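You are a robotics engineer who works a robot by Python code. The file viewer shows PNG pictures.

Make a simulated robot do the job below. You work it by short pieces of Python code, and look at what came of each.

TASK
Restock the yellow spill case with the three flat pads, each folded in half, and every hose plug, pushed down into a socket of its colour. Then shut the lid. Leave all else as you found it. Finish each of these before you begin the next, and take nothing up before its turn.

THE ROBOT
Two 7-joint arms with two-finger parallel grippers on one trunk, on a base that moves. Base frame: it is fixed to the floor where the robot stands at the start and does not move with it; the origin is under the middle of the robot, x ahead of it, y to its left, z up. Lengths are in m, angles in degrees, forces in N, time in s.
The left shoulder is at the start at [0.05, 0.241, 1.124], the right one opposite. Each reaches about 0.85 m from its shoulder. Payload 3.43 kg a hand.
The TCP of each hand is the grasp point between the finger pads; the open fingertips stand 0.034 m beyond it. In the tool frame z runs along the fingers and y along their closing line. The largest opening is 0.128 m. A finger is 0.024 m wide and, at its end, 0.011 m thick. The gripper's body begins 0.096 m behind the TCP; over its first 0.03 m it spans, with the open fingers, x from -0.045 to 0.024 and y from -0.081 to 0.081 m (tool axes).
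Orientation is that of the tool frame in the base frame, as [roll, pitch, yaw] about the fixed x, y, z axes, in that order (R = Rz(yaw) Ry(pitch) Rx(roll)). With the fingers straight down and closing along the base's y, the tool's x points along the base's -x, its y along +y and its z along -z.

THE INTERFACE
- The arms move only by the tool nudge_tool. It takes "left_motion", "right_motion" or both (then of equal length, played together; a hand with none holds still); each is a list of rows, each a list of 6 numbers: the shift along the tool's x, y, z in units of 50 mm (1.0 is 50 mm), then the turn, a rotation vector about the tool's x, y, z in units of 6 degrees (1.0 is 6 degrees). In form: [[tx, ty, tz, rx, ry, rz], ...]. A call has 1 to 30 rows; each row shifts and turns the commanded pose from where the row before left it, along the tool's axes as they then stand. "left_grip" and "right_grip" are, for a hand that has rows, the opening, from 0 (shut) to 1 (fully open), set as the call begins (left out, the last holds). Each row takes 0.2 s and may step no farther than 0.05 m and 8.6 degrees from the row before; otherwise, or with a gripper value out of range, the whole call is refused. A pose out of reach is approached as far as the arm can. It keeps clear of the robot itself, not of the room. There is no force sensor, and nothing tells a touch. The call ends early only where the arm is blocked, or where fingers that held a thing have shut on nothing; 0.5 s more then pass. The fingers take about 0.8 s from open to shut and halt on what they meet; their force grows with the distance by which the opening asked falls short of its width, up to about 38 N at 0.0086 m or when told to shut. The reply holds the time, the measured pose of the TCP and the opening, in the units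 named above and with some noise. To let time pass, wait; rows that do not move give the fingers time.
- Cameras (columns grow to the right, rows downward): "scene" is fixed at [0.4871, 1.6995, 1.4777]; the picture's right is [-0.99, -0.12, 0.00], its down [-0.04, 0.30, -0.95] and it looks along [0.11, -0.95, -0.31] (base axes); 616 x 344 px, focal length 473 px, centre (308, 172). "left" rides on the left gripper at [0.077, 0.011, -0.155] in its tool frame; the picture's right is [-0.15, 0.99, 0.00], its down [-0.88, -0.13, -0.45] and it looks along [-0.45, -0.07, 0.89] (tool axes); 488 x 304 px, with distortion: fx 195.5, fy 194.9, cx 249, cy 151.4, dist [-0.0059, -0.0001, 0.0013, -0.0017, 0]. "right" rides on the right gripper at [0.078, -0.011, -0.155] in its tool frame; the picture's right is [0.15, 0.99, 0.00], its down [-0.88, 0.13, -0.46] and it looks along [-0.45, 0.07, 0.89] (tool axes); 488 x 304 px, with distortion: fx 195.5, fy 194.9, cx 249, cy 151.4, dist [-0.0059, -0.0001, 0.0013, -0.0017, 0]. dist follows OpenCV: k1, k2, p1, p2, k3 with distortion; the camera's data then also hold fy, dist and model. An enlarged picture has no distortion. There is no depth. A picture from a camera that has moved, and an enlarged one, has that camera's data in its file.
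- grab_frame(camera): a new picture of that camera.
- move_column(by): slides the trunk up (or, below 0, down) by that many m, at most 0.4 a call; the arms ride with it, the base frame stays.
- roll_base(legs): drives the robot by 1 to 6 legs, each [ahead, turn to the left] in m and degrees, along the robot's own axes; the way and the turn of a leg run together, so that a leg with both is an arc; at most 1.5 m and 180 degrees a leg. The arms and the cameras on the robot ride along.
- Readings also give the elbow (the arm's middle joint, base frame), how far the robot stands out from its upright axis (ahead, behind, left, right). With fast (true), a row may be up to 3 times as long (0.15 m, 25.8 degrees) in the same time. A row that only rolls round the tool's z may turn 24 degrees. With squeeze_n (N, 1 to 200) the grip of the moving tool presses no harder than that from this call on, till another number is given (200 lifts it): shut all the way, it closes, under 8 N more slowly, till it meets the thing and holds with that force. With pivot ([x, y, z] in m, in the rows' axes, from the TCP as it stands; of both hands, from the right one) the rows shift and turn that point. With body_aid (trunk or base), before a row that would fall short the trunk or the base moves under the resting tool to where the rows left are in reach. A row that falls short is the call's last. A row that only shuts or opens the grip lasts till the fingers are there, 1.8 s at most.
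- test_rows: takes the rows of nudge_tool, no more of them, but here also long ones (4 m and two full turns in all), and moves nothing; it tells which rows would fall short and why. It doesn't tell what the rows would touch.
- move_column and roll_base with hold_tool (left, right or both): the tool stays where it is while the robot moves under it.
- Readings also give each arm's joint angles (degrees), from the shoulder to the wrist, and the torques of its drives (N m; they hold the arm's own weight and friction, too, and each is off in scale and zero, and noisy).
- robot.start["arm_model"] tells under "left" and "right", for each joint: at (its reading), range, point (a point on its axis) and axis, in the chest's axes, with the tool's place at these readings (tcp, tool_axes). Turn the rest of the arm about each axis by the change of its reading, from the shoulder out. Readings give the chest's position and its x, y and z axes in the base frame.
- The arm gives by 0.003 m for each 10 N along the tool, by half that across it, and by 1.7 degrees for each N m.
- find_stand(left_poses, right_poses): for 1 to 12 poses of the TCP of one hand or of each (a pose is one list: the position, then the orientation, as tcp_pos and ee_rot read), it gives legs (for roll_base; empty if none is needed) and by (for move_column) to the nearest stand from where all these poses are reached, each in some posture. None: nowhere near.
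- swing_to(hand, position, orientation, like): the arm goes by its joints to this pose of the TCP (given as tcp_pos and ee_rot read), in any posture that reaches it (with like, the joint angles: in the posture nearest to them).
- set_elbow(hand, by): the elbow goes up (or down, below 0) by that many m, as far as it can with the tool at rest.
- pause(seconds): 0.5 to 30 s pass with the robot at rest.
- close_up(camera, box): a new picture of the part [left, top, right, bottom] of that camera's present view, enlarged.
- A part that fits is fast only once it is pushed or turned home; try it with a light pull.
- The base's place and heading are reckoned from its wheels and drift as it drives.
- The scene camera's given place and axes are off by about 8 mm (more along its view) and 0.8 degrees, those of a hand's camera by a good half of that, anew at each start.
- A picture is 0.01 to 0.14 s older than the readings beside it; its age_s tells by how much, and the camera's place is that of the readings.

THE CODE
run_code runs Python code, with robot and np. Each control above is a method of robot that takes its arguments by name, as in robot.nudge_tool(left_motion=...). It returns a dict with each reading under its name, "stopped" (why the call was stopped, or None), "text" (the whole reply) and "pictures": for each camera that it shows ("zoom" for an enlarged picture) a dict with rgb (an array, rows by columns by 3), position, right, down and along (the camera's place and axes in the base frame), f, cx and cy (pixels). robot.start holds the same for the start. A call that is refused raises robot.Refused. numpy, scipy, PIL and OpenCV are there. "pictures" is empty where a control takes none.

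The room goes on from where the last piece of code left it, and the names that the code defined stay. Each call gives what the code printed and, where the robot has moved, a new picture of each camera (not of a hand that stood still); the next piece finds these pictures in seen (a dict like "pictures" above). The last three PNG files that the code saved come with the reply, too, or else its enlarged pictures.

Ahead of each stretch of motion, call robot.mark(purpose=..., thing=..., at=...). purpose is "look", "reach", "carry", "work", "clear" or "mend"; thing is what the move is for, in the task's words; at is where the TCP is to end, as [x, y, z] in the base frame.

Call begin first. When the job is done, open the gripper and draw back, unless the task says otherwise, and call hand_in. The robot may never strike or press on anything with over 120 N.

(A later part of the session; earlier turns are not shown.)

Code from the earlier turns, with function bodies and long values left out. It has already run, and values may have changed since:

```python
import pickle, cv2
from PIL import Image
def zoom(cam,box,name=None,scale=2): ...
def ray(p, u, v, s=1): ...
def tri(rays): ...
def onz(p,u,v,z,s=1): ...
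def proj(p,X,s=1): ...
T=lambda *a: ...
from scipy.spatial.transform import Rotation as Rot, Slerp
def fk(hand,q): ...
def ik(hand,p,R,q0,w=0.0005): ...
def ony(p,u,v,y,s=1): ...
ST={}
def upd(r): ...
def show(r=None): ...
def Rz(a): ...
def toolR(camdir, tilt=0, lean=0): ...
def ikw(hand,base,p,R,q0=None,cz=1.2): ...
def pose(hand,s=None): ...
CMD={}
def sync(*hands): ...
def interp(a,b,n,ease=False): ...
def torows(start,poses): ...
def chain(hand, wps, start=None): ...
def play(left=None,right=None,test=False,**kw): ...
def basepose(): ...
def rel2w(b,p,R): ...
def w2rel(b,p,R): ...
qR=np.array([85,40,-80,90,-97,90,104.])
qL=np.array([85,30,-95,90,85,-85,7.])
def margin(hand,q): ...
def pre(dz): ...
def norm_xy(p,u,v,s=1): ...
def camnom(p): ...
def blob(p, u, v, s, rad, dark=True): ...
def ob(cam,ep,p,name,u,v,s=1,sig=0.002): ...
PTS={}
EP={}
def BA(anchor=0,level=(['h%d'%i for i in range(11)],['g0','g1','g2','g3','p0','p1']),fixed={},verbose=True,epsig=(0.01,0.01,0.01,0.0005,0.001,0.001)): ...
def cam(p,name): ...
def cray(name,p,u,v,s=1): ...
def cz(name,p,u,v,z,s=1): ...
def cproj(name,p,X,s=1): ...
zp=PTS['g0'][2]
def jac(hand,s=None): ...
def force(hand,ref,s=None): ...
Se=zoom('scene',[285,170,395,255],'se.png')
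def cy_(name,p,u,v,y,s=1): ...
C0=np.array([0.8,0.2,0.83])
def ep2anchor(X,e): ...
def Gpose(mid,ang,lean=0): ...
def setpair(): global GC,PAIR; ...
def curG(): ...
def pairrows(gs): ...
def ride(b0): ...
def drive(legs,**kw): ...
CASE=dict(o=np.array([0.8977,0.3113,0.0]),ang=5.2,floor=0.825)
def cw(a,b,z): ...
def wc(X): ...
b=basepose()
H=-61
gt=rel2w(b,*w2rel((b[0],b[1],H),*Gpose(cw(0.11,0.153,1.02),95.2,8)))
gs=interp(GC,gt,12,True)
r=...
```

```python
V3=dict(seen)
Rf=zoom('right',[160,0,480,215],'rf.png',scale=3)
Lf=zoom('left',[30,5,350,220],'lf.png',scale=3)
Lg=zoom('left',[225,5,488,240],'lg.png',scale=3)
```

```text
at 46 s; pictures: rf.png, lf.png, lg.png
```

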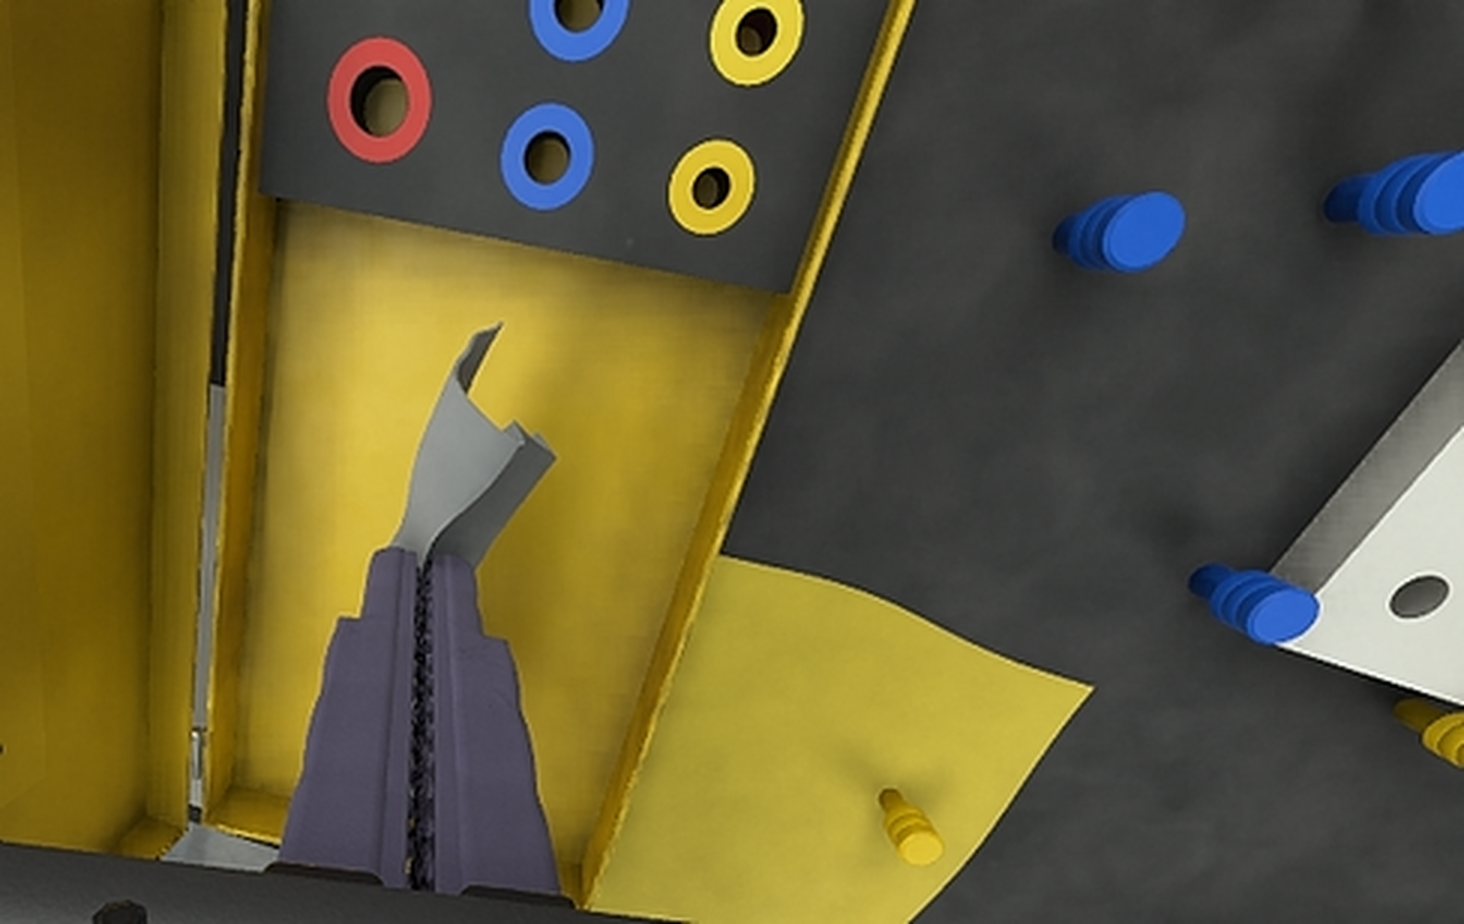

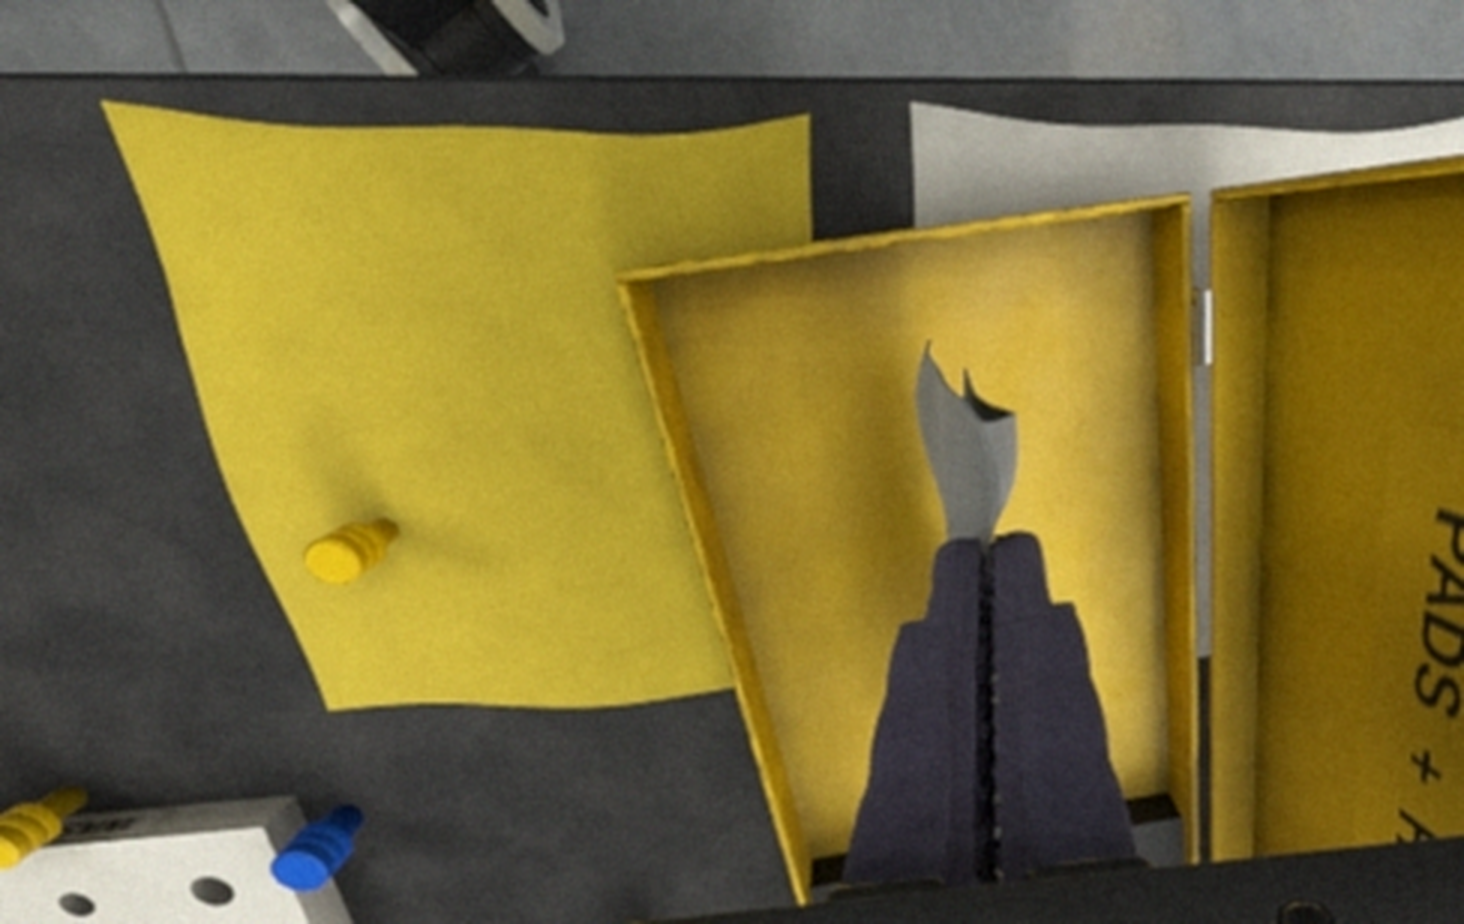

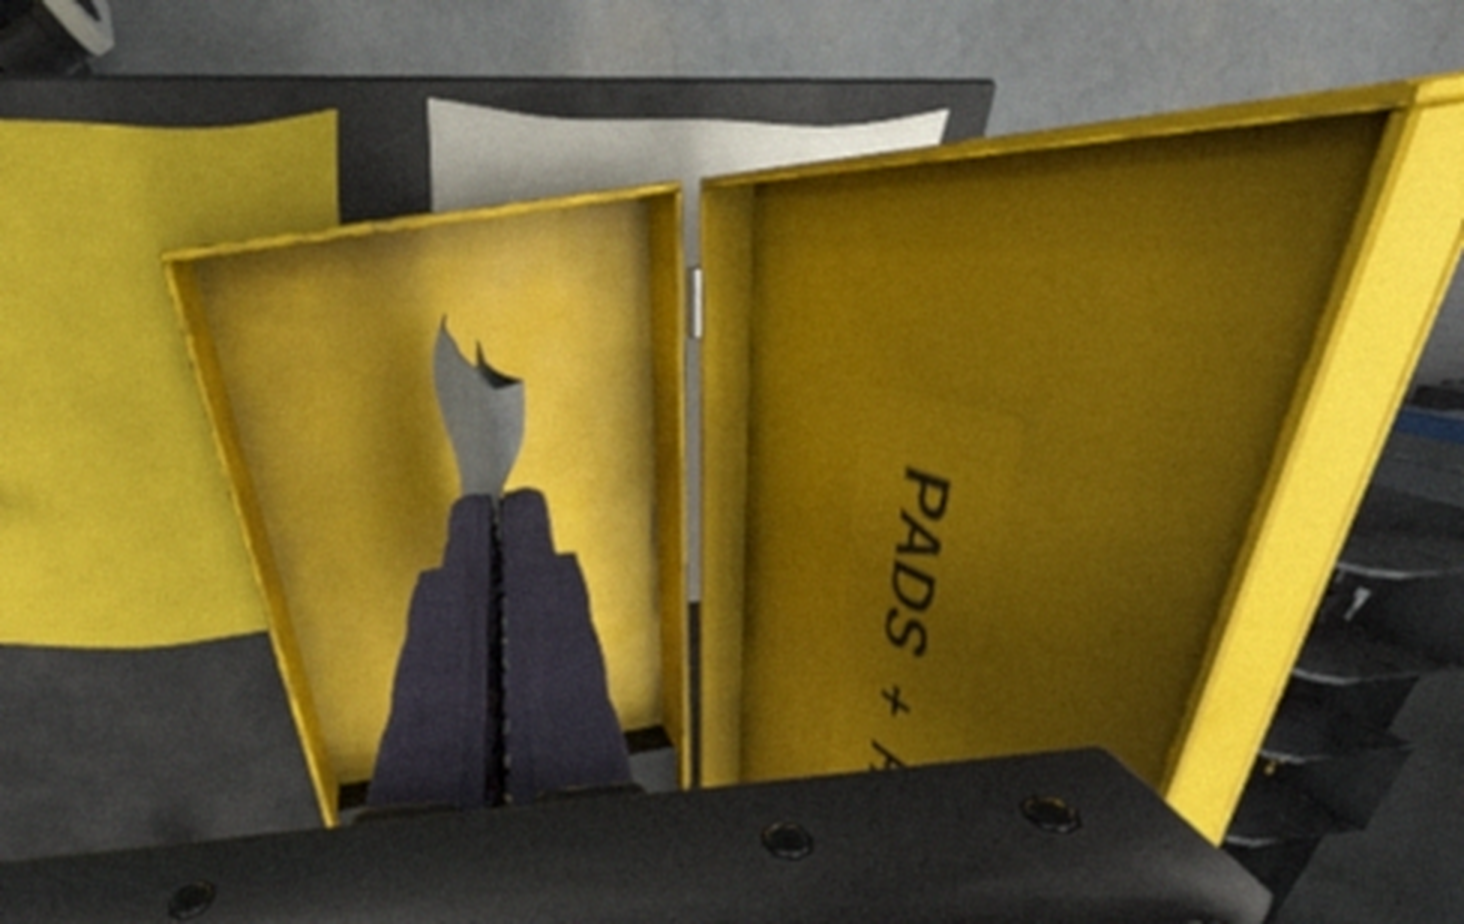

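```python
def CT(*a): return tri([cray(*x) for x in a])
print('c0',CT(('left',Lf,618,272,3),('right',Rf,585,911,3)),cz('left',Lf,618,272,0.8645,3))
print('c1',CT(('left',Lf,1190,193,3),('right',Rf,209,829,3)),cz('left',Lf,1190,193,0.8645,3))
print('p0',CT(('left',Lf,329,711,3),('right',Rf,1094,688,3)),PTS['p0'])
print('y4',CT(('left',Lf,333,560,3),('right',Rf,922,847,3)),PTS['y4'])
print('b3',CT(('left',Lf,301,868,3),('right',Rf,1284,615,3)))
print('floor-foam back',CT(('left',Lf,1168,794,3),('right',Rf,277,200,3)),'foam top back',CT(('left',Lf,1180,819,3),('right',Rf,260,191,3)))
print('front wall',wc(cz('right',Rf,915,2,0.8645,3)),wc(cz('right',Rf,720,555,0.8645,3)),'back',wc(cz('right',Rf,247,2,0.8645,3)))
print('foam edge',wc(cz('right',Rf,260,191,0.85,3)),wc(cz('right',Rf,790,293,0.85,3)))
print('white',cz('left',Lg,429,98,zp,3),cz('left',Lg,949,111,zp,3),cz('left',Lg,690,119,zp,3),cz('right',Rf,217,386,zp,3),'table',cz('left',Lg,995,80,0.818,3),cz('left',Lf,5,75,0.818,3))
print('yellow',cz('left',Lf,102,100,zp,3),cz('left',Lf,809,114,zp,3))
def onb(name,p,u,v,bb,s):
    o,d=cray(name,p,u,v,s); a=wc(o); e=wc(o+d)-a; return a+e*(bb-a[1])/e[1]
print('lid rim',onb('left',Lg,701,179,0,3),onb('left',Lg,1416,84,0,3))
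```

```text
c0 (array([0.8994, 0.3123, 0.8593]), [0.0001, 0.0001]) [0.9006 0.3124 0.8645]
c1 (array([1.1129, 0.33  , 0.8664]), [0.0027, 0.0027]) [1.1164 0.3303 0.8645]
p0 (array([0.7118, 0.123 , 0.8209]), [0.0, 0.0]) [0.71   0.1233 0.8208]
y4 (array([0.7654, 0.2112, 0.8609]), [0.0003, 0.0003]) [0.7669 0.2111 0.8652]
b3 (array([0.6972, 0.0606, 0.8599]), [0.0005, 0.0005])
floor-foam back (array([1.1373, 0.0192, 0.8302]), [0.0004, 0.0004]) foam top back (array([1.1376, 0.0172, 0.851 ]), [0.0001, 0.0001])
front wall [-0.003   0.4007  0.8645] [-0.0023  0.2108  0.8645] back [0.2168 0.372  0.8645]
foam edge [0.2127 0.3147 0.85  ] [0.0014 0.3129 0.85  ]
white [1.015  0.3681 0.8207] [1.2645 0.3568 0.8207] [1.135  0.357  0.8207] [1.1552 0.1037 0.8207] table [1.2874 0.3693 0.818 ] [0.6968 0.384  0.818 ]
yellow [0.7259 0.3755 0.8207] [0.9743 0.3648 0.8207]
lid rim [0.1558 0.     1.0458] [0.1669 0.     1.1547]
at 46 s; pictures: none, as the robot has not moved
```

```python
CASE=dict(o=np.array([0.900,0.312,0.0]),ang=5.0,floor=0.826)
setpair()
def gchain(wps):
    a=curG(); out=[]
    for w in wps:
        out+=interp(a,w[0],w[1],len(w)>2 and w[2]); a=w[0]
    return out
def laypath(dz=0,b=0.155,da=0):
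    A=90+CASE['ang']
    return [(Gpose(cw(a+da,b,z+dz),A,ln),n) for a,z,ln,n in [(0.15,1.005,9,2),(0.178,0.98,11,2),(0.182,0.962,12,2),(0.176,0.944,15,2),(0.160,0.920,18,2),(0.135,0.893,22,2),(0.10,0.866,27,3),(0.068,0.848,30,3)]]
gs=gchain(laypath())
r=play(*pairrows(gs),test=True)
if 'every row' in r['text']:
    robot.mark(purpose='carry',thing='grey pad',at=[float(v) for v in pairrows(gs)[0][-1][0]])
    r=play(*pairrows(gs))
    Rg=zoom('right',[60,0,440,240],'rg.png',scale=2)
    Lg2=zoom('left',[60,0,440,240],'lg.png',scale=2)
```

```text
left hand would fall short: row 18 (row 18: the arm would meet the robot's body; short by 0.006 m and 1.0 degrees; no clear posture reaches the last pose from here; it does with the tool turned by [-1.0, 15.0, 0.0] degrees about the base axes; with body_aid the robot looks for a place from which the rows are in reach)
at 46 s; pictures: scene
```

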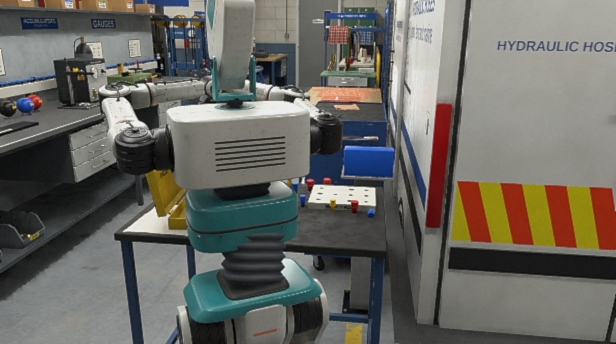

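```python
def laypath(dz=0,b=0.155,da=0):
    A=90+CASE['ang']
    return [(Gpose(cw(a+da,b,z+dz),A,ln),n) for a,z,ln,n in [(0.15,1.005,9,2),(0.178,0.98,11,2),(0.182,0.962,12,2),(0.176,0.944,15,2),(0.160,0.920,18,2),(0.135,0.893,20,2),(0.10,0.866,22,3),(0.068,0.846,23,3)]]
gs=gchain(laypath())
r=play(*pairrows(gs),test=True)
if 'every row' in r['text']:
    robot.mark(purpose='carry',thing='grey pad',at=[float(v) for v in pairrows(gs)[0][-1][0]])
    r=play(*pairrows(gs))
    Rg=zoom('right',[60,0,440,240],'rg.png',scale=2)
    Lg2=zoom('left',[60,0,440,240],'lg.png',scale=2)
```

```text
every row is in reach
left at [0.9568 0.2364 0.8749] err mm [-0.3 -0.2 -0.5] deg [0.2 0.1 0.1] w 0.002 q [87.8, -16.0, -110.7, 70.5, 81.2, -98.4, 64.5]
right at [0.9704 0.0873 0.8742] err mm [ 0.   0.1 -0.6] deg [0.1 0.3 0.1] w 0.0022 q [69.9, 35.6, -80.6, 82.5, -93.3, 56.7, 65.0]
["left joints allow a turn about the tool's z of: [230.0, -110.0]", "right joints allow a turn about the tool's z of: [100.0, -230.0]"]
at 50 s; pictures: scene, right, left, rg.png, lg.png
```

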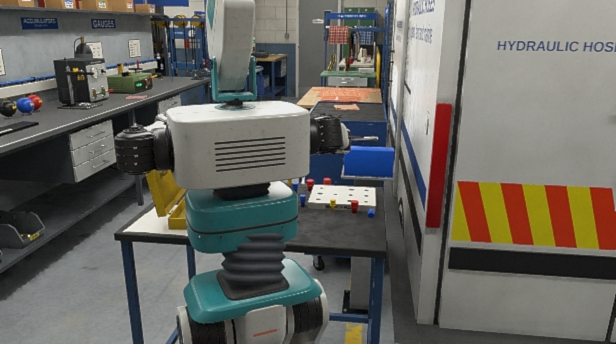

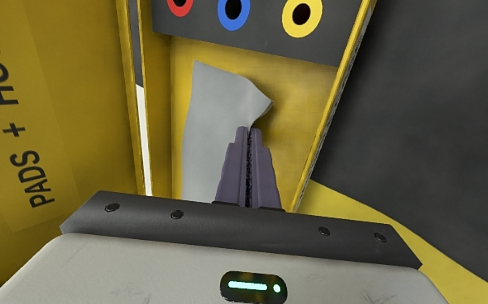

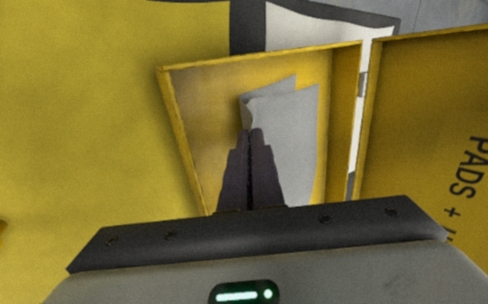

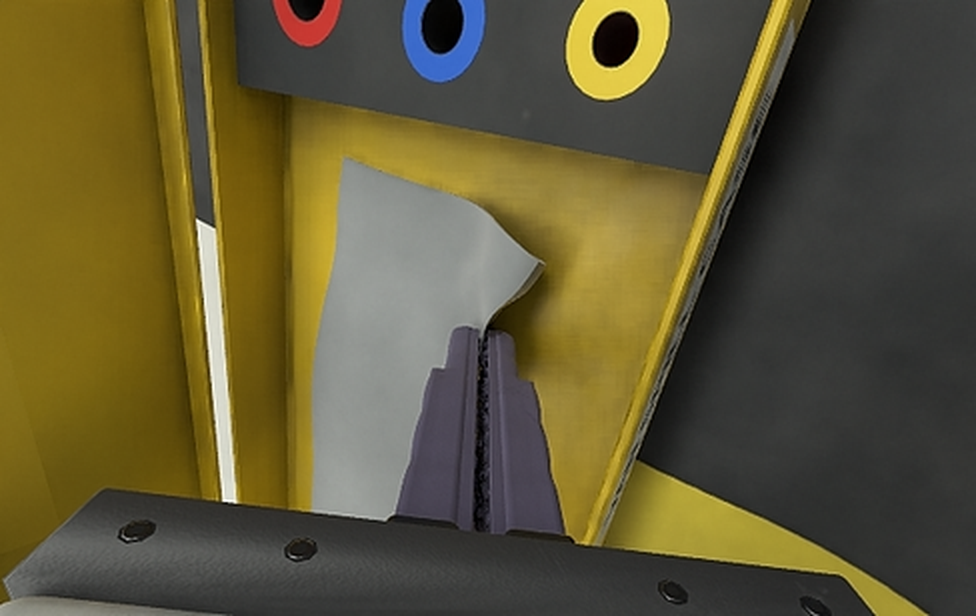

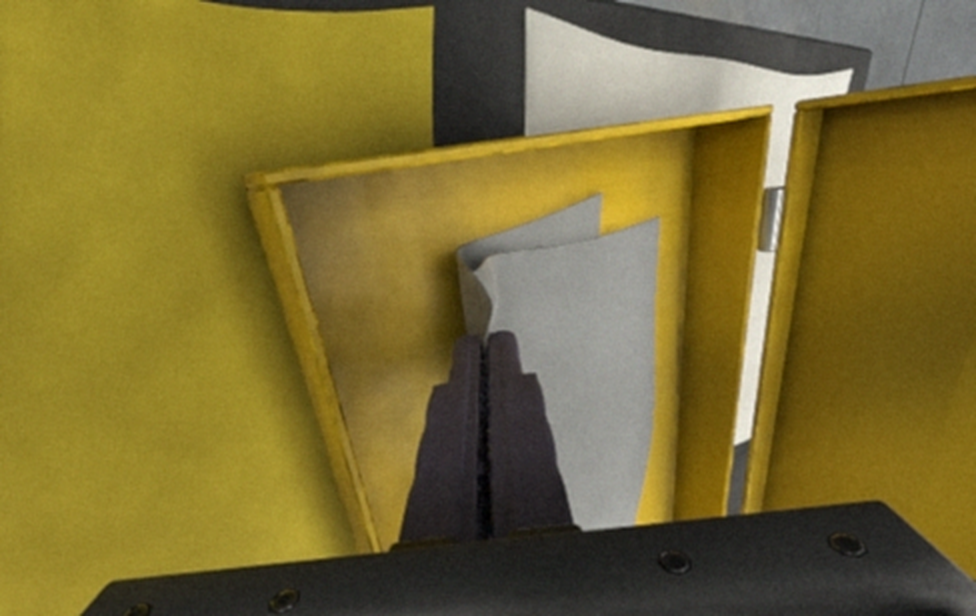

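```python
print('left end: bottom',wc(cz('left',Lg2,600,193,0.828,2)),'top',wc(cz('left',Lg2,659,217,0.831,2)),'edge',wc(cz('left',Lg2,640,500,0.831,2)))
print('right end: top',wc(cz('right',Rg,344,157,0.831,2)),'edge',wc(cz('right',Rg,314,400,0.831,2)),wc(cz('right',Rg,313,510,0.831,2)))
print('floor corner',wc(cz('left',Lg2,693,128,0.826,2)),wc(cz('right',Rg,288,94,0.826,2)))
```

```text
left end: bottom [0.1485 0.0266 0.828 ] top [0.1851 0.0436 0.831 ] edge [0.1745 0.2198 0.831 ]
right end: top [0.1639 0.2927 0.831 ] edge [0.182  0.1539 0.831 ] [0.1818 0.0664 0.831 ]
floor corner [0.2137 0.0055 0.826 ] [0.2076 0.3143 0.826 ]
at 50 s; pictures: none, as the robot has not moved
```

```python
A=90+CASE['ang']
gs=gchain([(Gpose(cw(0.048,0.155,0.842),A,21),3)])
r=play(*pairrows(gs))
robot.mark(purpose='clear',thing='grey pad',at=[0.95,0.236,1.0])
gs=gchain([(Gpose(cw(0.048,0.155,0.843),A,21),2),(Gpose(cw(0.040,0.155,0.875),A,18),3),(Gpose(cw(0.03,0.155,0.95),A,8),4)])
r=play(*pairrows(gs),left_grip=0.22,right_grip=0.22)
Rh=zoom('right',[60,0,440,240],'rh.png',scale=3)
Lh=zoom('left',[100,0,440,215],'lh.png',scale=3)
```

```text
left at [0.9378 0.235  0.8721] err mm [-0.4  0.1  0.1] deg [0.2 0.  0. ] w 0.002 q [86.9, -17.7, -109.5, 68.9, 81.2, -97.9, 64.8]
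right at [0.951  0.0856 0.8712] err mm [-0.5  0.1 -0.2] deg [0.1 0.1 0.1] w 0.0022 q [70.0, 37.9, -81.0, 84.4, -93.6, 58.0, 65.1]
["left joints allow a turn about the tool's z of: [30.0, -110.0]", "right joints allow a turn about the tool's z of: [100.0, -230.0]"]
left at [0.9273 0.234  0.9832] err mm [-0.1  0.   0.3] deg [ 0.3 -0.2 -0.2] w 0.028 q [96.6, -8.1, -94.4, 78.7, 90.2, -100.7, 62.5]
right at [0.9401 0.0847 0.9823] err mm [-0.4  0.1 -0.1] deg [ 0.  -0.1 -0.1] w 0.0281 q [85.5, 33.1, -80.5, 83.3, -89.8, 81.0, 72.7]
["left joints allow a turn about the tool's z of: [230.0, -110.0]", "right joints allow a turn about the tool's z of: [100.0, -240.0]"]
at 54 s; pictures: scene, right, left, rh.png, lh.png
```

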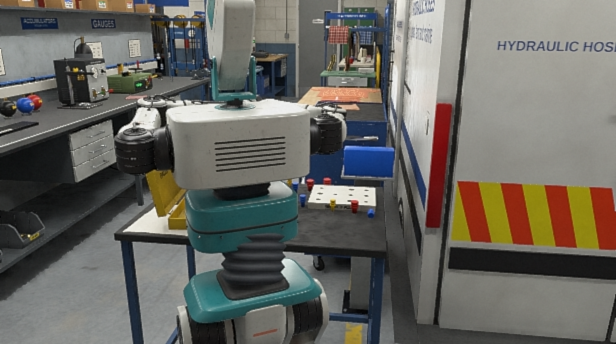

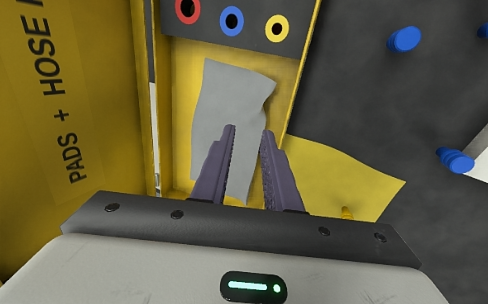

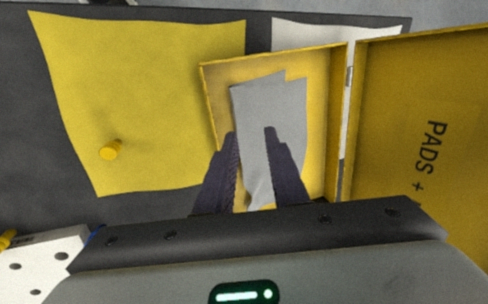

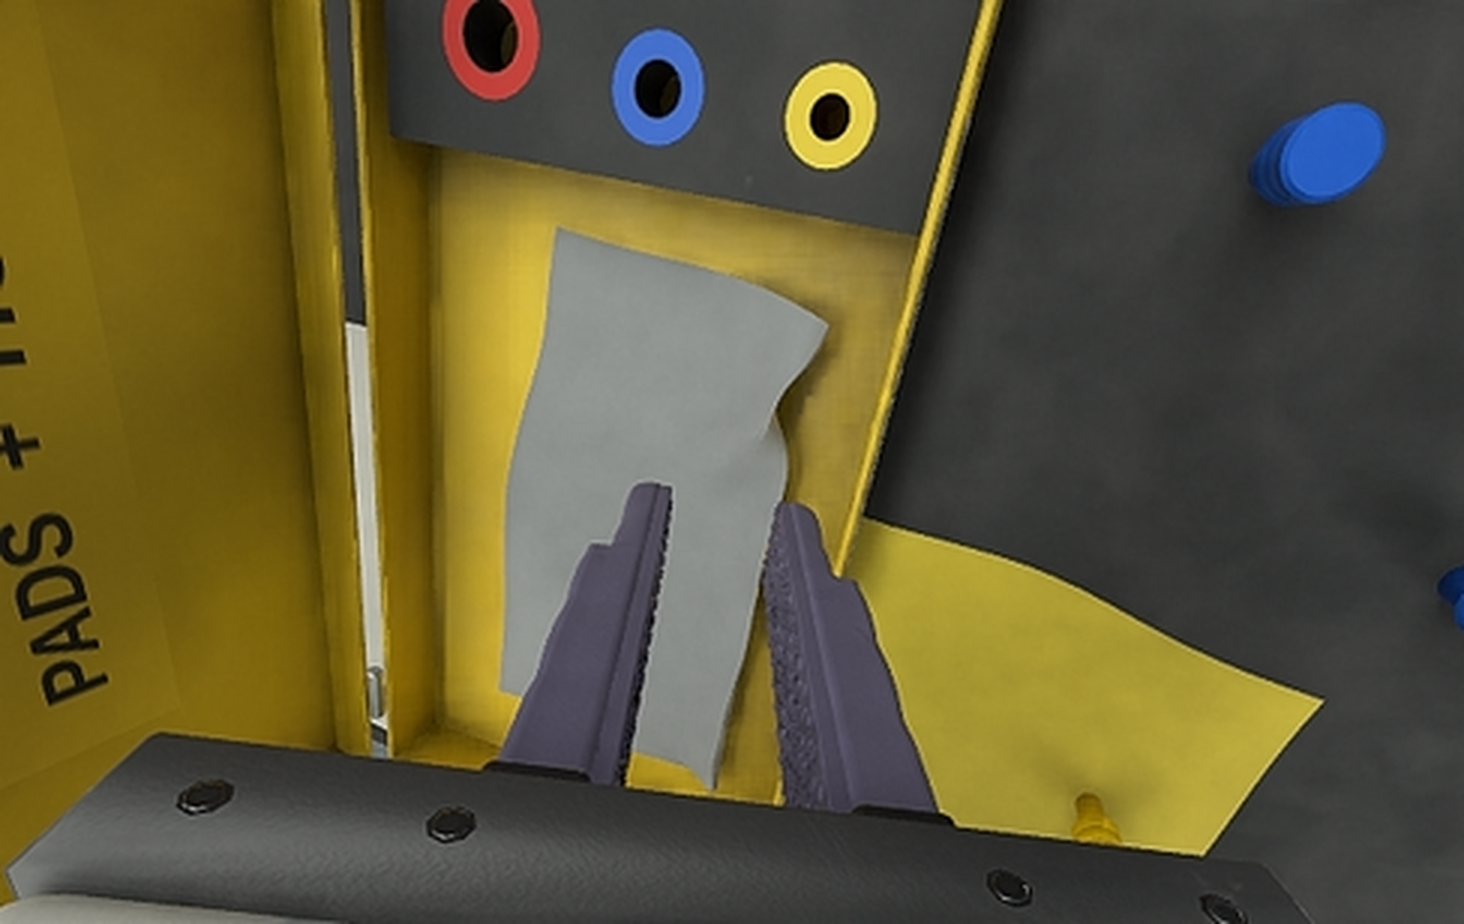

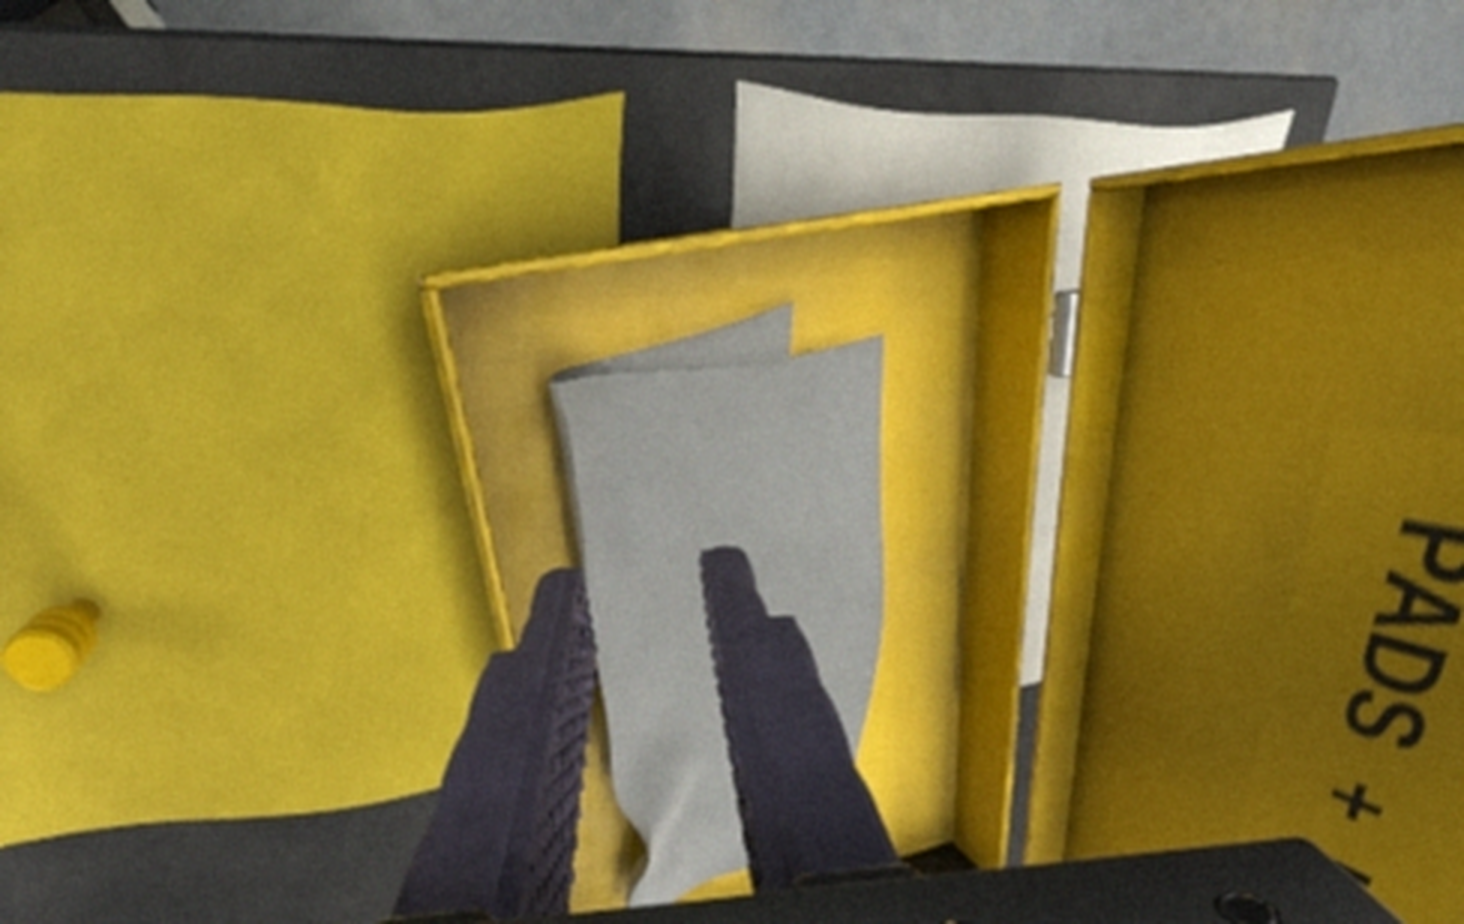

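```python
print('left end: bottom',wc(cz('left',Lh,793,302,0.828,3)),'top',wc(cz('left',Lh,883,335,0.831,3)),'fold',wc(cz('left',Lh,552,381,0.835,3)))
print('right end: top',wc(cz('right',Rh,557,228,0.831,3)),'fold end',wc(cz('right',Rh,829,326,0.838,3)),'pucker',wc(cz('right',Rh,772,420,0.84,3)),'fold mid',wc(cz('right',Rh,765,560,0.835,3)),'edge',wc(cz('right',Rh,505,520,0.831,3)))
print('tri top corner',wc(CT(('left',Lh,883,335,3),('right',Rh,500,691,3))[0]),'fold near',wc(CT(('left',Lh,552,381,3),('right',Rh,714,790,3))[0]))
Ri=zoom('right',[190,50,290,125],'ri.png',scale=2)
Li=zoom('left',[220,150,300,215],'li.png',scale=2)
```

```text
left end: bottom [0.1327 0.027  0.828 ] top [0.1687 0.0442 0.831 ] fold [0.0358 0.0387 0.835 ]
right end: top [0.1471 0.2921 0.831 ] fold end [0.0265 0.2773 0.838 ] pucker [0.041  0.2373 0.84  ] fold mid [0.0326 0.1733 0.835 ] edge [0.1669 0.1546 0.831 ]
tri top corner [0.1702 0.0447 0.8268] fold near [0.0342 0.0381 0.8397]
at 54 s; pictures: ri.png, li.png
```

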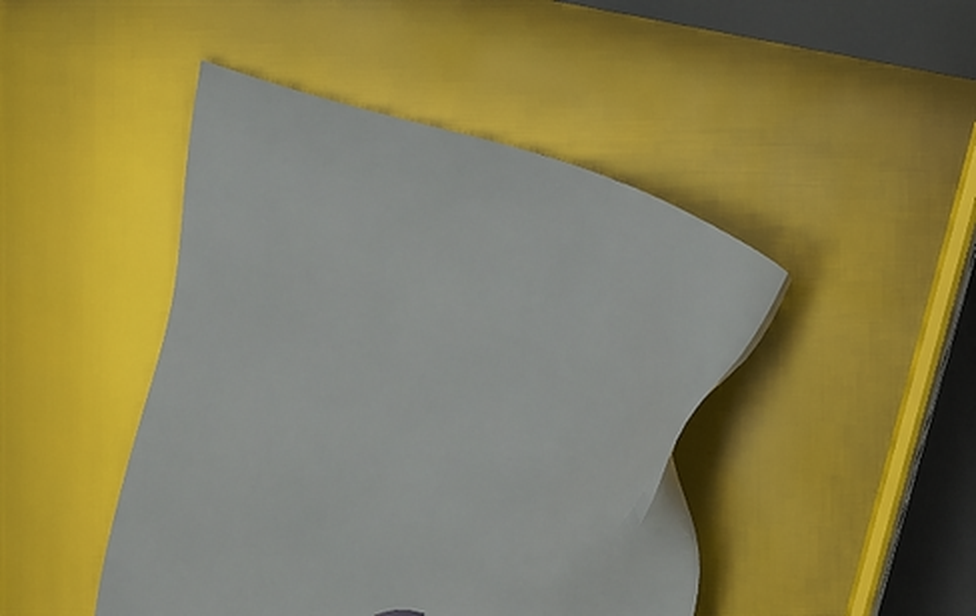

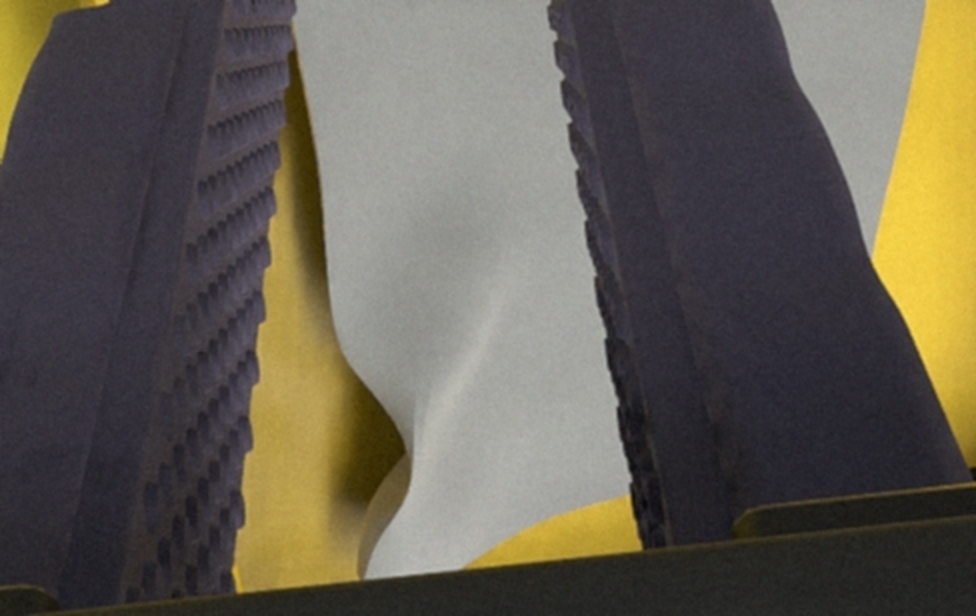

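```python
def tip2tcp(p,R): return np.array(p,float)-R[:,2]*0.034
robot.mark(purpose='mend',thing='grey pad (even the fold)',at=[float(v) for v in cw(0.062,0.06,0.864)])
Rv=toolR(95)
r0=dict(ST)
r=play(chain('left',[(tip2tcp(cw(0.09,0.065,0.86),Rv),Rv,5,1),(tip2tcp(cw(0.09,0.065,0.829),Rv),Rv,3,1)]),left_grip=0.02)
print(force('left',r0), ST['left_joint torques'])
Li=zoom('left',[100,0,440,215],'li.png',scale=2)
```

```text
left at [0.9945 0.2555 0.8633] err mm [-0.8  0.4  0.3] deg [-0.1 -0.1  0.1] w 0.0022 q [82.1, 13.9, -97.7, 91.3, 81.9, -80.7, 54.8]
["left joints allow a turn about the tool's z of: [220.0, -120.0]"]
[ 2.5384 -0.5816  0.3709] [12.1, -1.39, 6.08, 0.07, -0.21, 0.1, -0.04]
at 56 s; pictures: scene, left, li.png
```

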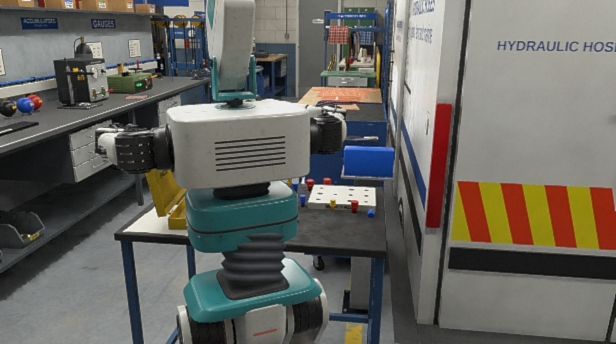

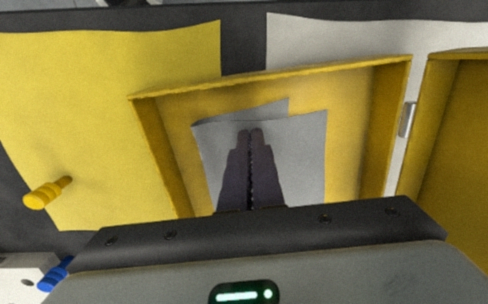

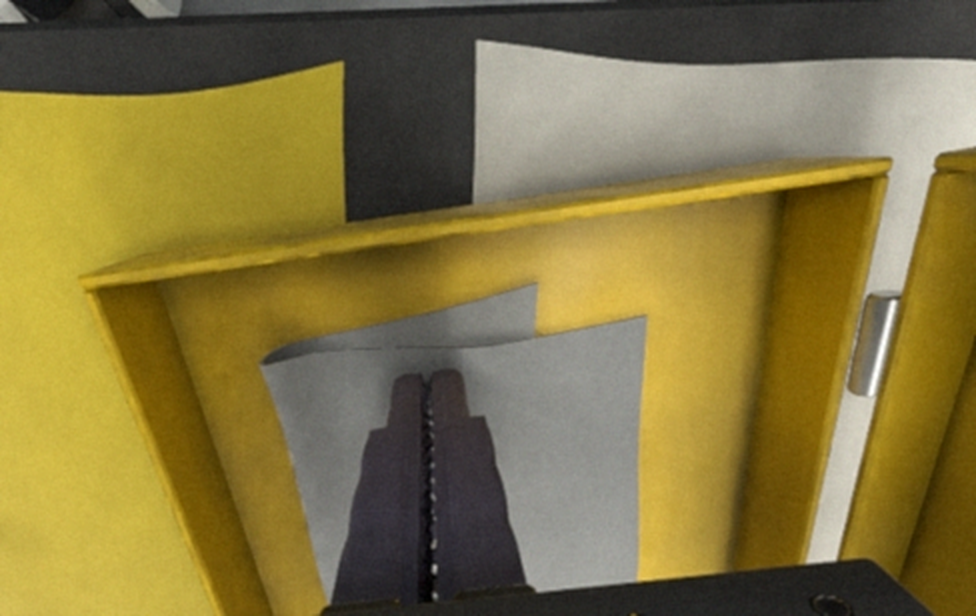

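```python
r0=dict(ST)
r=play(chain('left',[(tip2tcp(cw(0.09,0.065,0.826),Rv),Rv,1)]))
print(force('left',r0))
dev=pose('left')[0][2]-CMD['left'][0][2]
zc=pose('left')[0][2]-0.034
if dev>0.001:
    r=play(chain('left',[(tip2tcp(cw(0.059,0.059,zc-0.0015),Rv),Rv,5,1)]))
    print(force('left',r0))
Li=zoom('left',[100,0,440,215],'li.png',scale=2)
Ri=zoom('right',[60,0,440,240],'ri.png',scale=2)
```

```text
left at [0.9944 0.2556 0.8627] err mm [-0.9  0.5  2.7] deg [-0.2 -0.2  0.1] w 0.0022 q [82.0, 13.9, -97.7, 91.2, 81.7, -80.7, 54.9]
["left joints allow a turn about the tool's z of: [220.0, -120.0]"]
[0.8979 0.6298 3.4756]
left at [0.9643 0.258  0.8628] err mm [ 0.4 -0.4  1.6] deg [-0.3 -0.3  0.1] w 0.0022 q [81.5, 10.1, -97.5, 91.5, 80.9, -81.4, 58.9]
["left joints allow a turn about the tool's z of: [230.0, -110.0]"]
[ 1.1837 -2.1306  1.6697]
at 58 s; pictures: scene, left, li.png, ri.png
```

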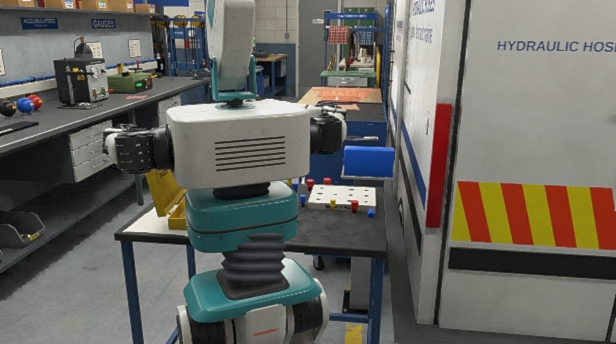

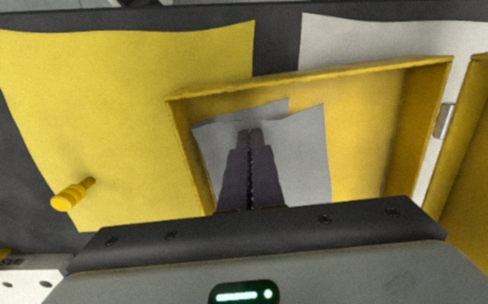

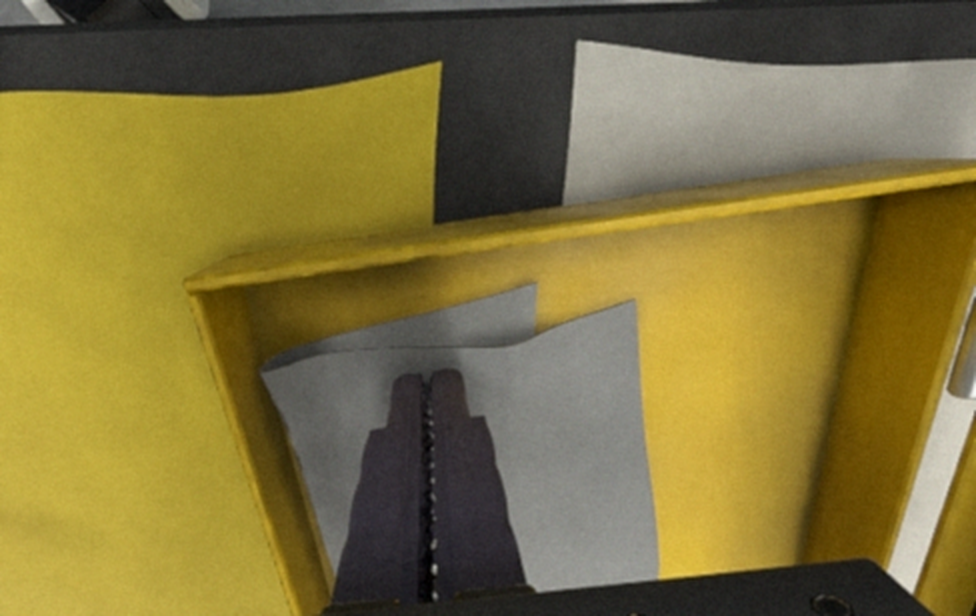

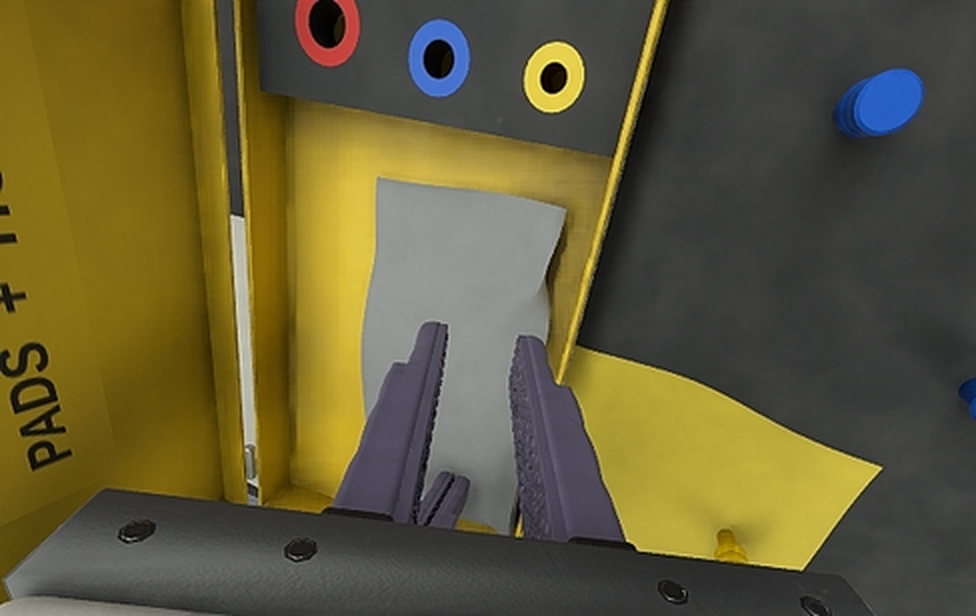

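```python
print('near: bottom',wc(cz('left',Li,537,283,0.8265,2)),'top',wc(cz('left',Li,635,299,0.8265,2)),'fold',wc(cz('left',Li,262,370,0.838,2)))
print('top edge L',[wc(cz('left',Li,u_,v_,0.8265,2))[:2] for u_,v_ in [(640,400),(650,490),(659,570)]])
print('top edge R',[wc(cz('right',Ri,u_,v_,0.8265,2))[:2] for u_,v_ in [(377,177),(375,250),(366,300),(362,350),(366,400)]],'fold far',wc(cz('right',Ri,566,209,0.838,2)))
Rj=zoom('right',[190,55,290,200],'rj0.png',scale=1)
g=Rj['rgb'].astype(float).mean(2); m=np.median(g[60:150,200:260])
Image.fromarray(np.clip((cv2.GaussianBlur(g,(0,0),1.2)-m)*12+128,0,255).astype(np.uint8)).resize((1464,924),Image.LANCZOS).save('rj.png')
```

```text
near: bottom [0.1021 0.022  0.8265] top [0.1357 0.0324 0.8265] fold [0.0037 0.0358 0.838 ]
top edge L [array([0.1388, 0.0715]), array([0.1443, 0.1132]), array([0.1501, 0.1569])]
top edge R [array([0.1446, 0.2775]), array([0.1427, 0.2313]), array([0.1472, 0.1946]), array([0.1481, 0.1551]), array([0.1422, 0.1135])] fold far [0.0202 0.2828 0.838 ]
at 58 s; pictures: rj0.png, rj.png
```

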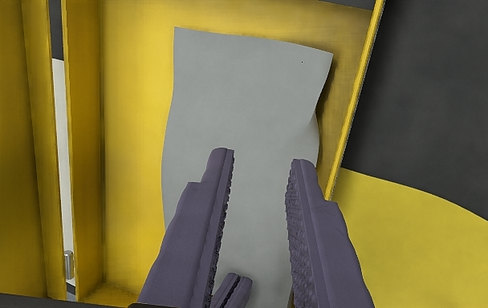

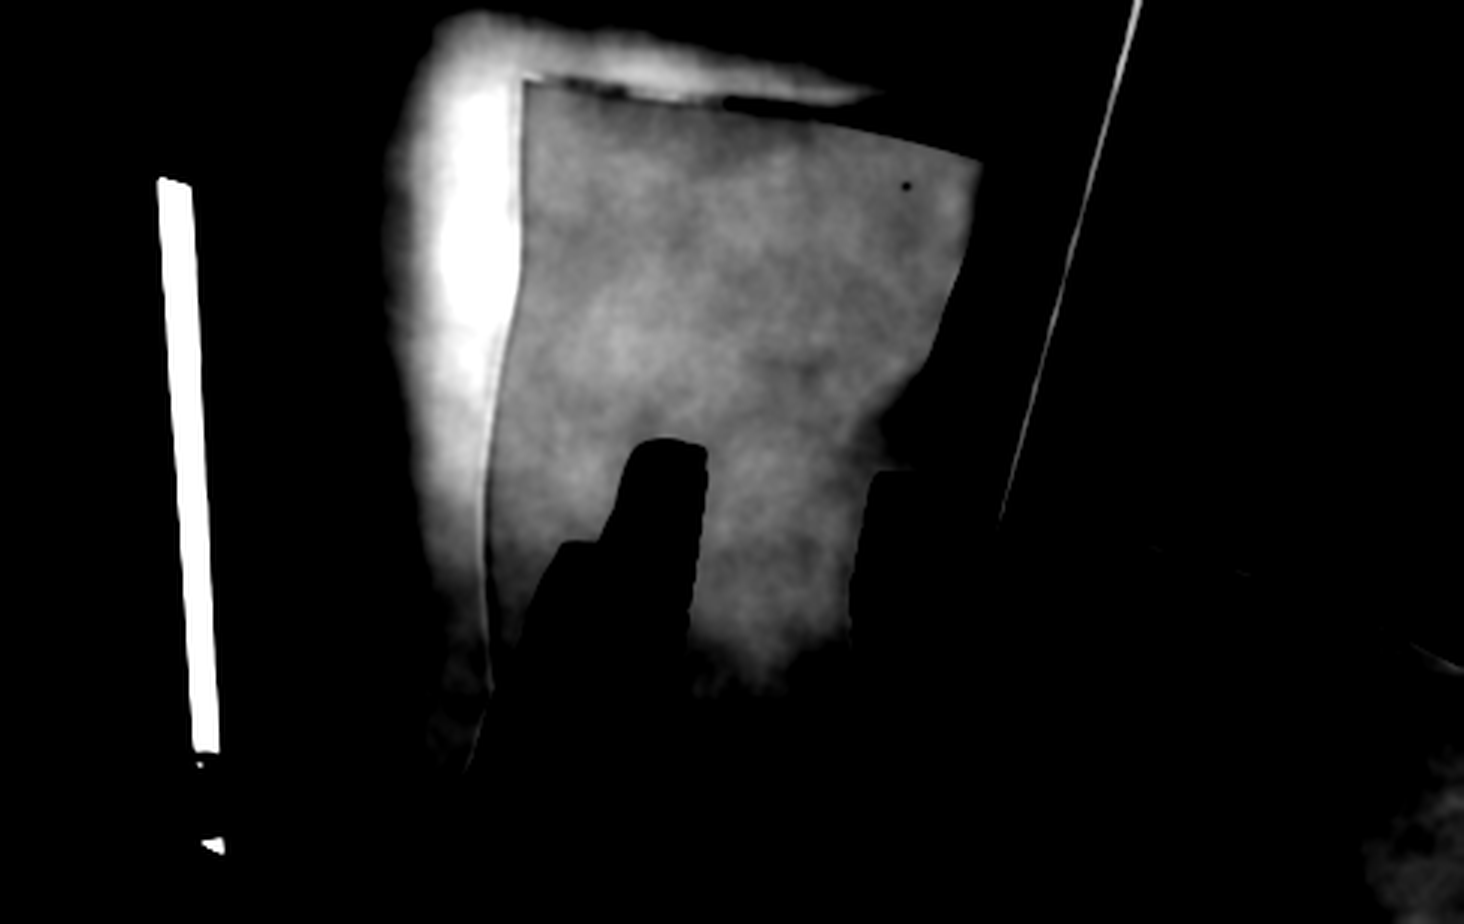

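```python
print('yellow -x edge',[cz('left',Lf,u_,v_,zp,3)[:2] for u_,v_ in [(102,100),(150,225),(185,345),(220,465),(270,575),(329,711)]])
b=basepose()
for S in [(0.78,0.629,-80),(0.78,0.629,-95),(0.78,0.629,-110),(0.74,0.70,-75),(0.74,0.70,-90),(0.70,0.70,-65)]:
    print(S)
    for x in (0.85,0.76):
        for hand,p,c,q0 in (('left',(x+.004,0.315,.855),87.5,qL),('right',(x-.003,0.165,.855),267.5,qR)):
            q,e,pts=ikw(hand,S,p,toolR(c),q0,cz=1.195); print('  ',x,hand,q.round(0),round(e,4),'rel',w2rel(S,p,np.eye(3))[0][:2].round(2),'elbow',pts[3].round(2))
```

```text
yellow -x edge [array([0.7259, 0.3755]), array([0.7242, 0.3354]), array([0.7184, 0.2925]), array([0.7118, 0.2443]), array([0.7123, 0.1941]), array([0.7117, 0.1229])]
(0.78, 0.629, -80)
   0.85 left [ 73.  18. -94. 114.  71. -88.  84.] 0.0 rel [0.32 0.02] elbow [1.15 0.35 1.11]
   0.85 right [  76.   12.  -90.   82. -103.   85.   83.] 0.0 rel [ 0.47 -0.01] elbow [0.56 0.24 1.12]
   0.76 left [ 73.   1. -94. 102.  72. -89.  89.] 0.0 rel [ 0.31 -0.07] elbow [1.06 0.33 1.1 ]
   0.76 right [  76.   29.  -90.   96. -103.   84.   80.] 0.0 rel [ 0.45 -0.1 ] elbow [0.47 0.25 1.13]
(0.78, 0.629, -95)
   0.85 left [ 70.  35. -92. 127.  69. -89.  95.] 0.0 rel [0.31 0.1 ] elbow [1.15 0.29 1.1 ]
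   0.85 right [  77.  -10.  -91.   61. -102.   84.   69.] 0.0 rel [0.46 0.11] elbow [0.58 0.3  1.12]
   0.76 left [ 71.  17. -92. 114.  70. -91. 100.] 0.0 rel [0.31 0.01] elbow [1.06 0.27 1.09]
   0.76 right [  77.    7.  -91.   78. -102.   84.   69.] 0.0 rel [0.46 0.02] elbow [0.49 0.3  1.12]
(0.78, 0.629, -110)
   0.85 left [ 67.  52. -93. 139.  65. -87. 105.] 0.0 rel [0.27 0.18] elbow [1.14 0.24 1.12]
   0.85 right [  74.  -21.  -90.   57. -107.   80.   61.] 0.0297 rel [0.41 0.22] elbow [0.57 0.37 1.11]
   0.76 left [ 68.  33. -90. 127.  68. -91. 111.] 0.0 rel [0.3  0.09] elbow [1.05 0.21 1.09]
   0.76 right [  77.  -15.  -92.   57. -102.   84.   55.] 0.0 rel [0.44 0.14] elbow [0.53 0.36 1.13]
(0.74, 0.7, -75)
   0.85 left [ 77.  15. -94.  97.  77. -84.  66.] 0.0 rel [0.4  0.01] elbow [1.12 0.44 1.13]
   0.85 right [  77.    8.  -88.   61. -101.   84.   71.] 0.0 rel [ 0.54 -0.04] elbow [0.58 0.29 1.13]
   0.76 left [ 77.   0. -94.  88.  77. -85.  71.] 0.0 rel [ 0.38 -0.08] elbow [1.04 0.42 1.12]
   0.76 right [  77.   25.  -89.   79. -101.   84.   72.] 0.0 rel [ 0.52 -0.12] elbow [0.49 0.29 1.13]
(0.74, 0.7, -90)
   0.85 left [ 76.  35. -94. 112.  75. -84.  76.] 0.0 rel [0.38 0.11] elbow [1.14 0.39 1.13]
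   0.85 right [ 78. -21. -90.  28. -99.  81.  53.] 0.0032 rel [0.53 0.11] elbow [0.63 0.37 1.14]
   0.76 left [ 75.  18. -93. 103.  75. -86.  83.] 0.0 rel [0.38 0.02] elbow [1.06 0.36 1.12]
   0.76 right [  77.   -0.  -89.   55. -101.   84.   59.] 0.0 rel [0.53 0.02] elbow [0.52 0.35 1.13]
(0.7, 0.7, -65)
   0.85 left [ 78.   9. -95.  89.  78. -83.  54.] 0.0 rel [ 0.41 -0.02] elbow [1.09 0.49 1.13]
   0.85 right [  77.   17.  -88.   68. -101.   84.   79.] 0.0 rel [ 0.55 -0.09] elbow [0.56 0.26 1.13]
   0.76 left [ 77.  -5. -95.  82.  78. -84.  61.] 0.0 rel [ 0.38 -0.1 ] elbow [1.02 0.47 1.12]
   0.76 right [  76.   34.  -88.   85. -101.   83.   80.] 0.0 rel [ 0.51 -0.17] elbow [0.47 0.25 1.13]
at 58 s; pictures: none, as the robot has not moved
```

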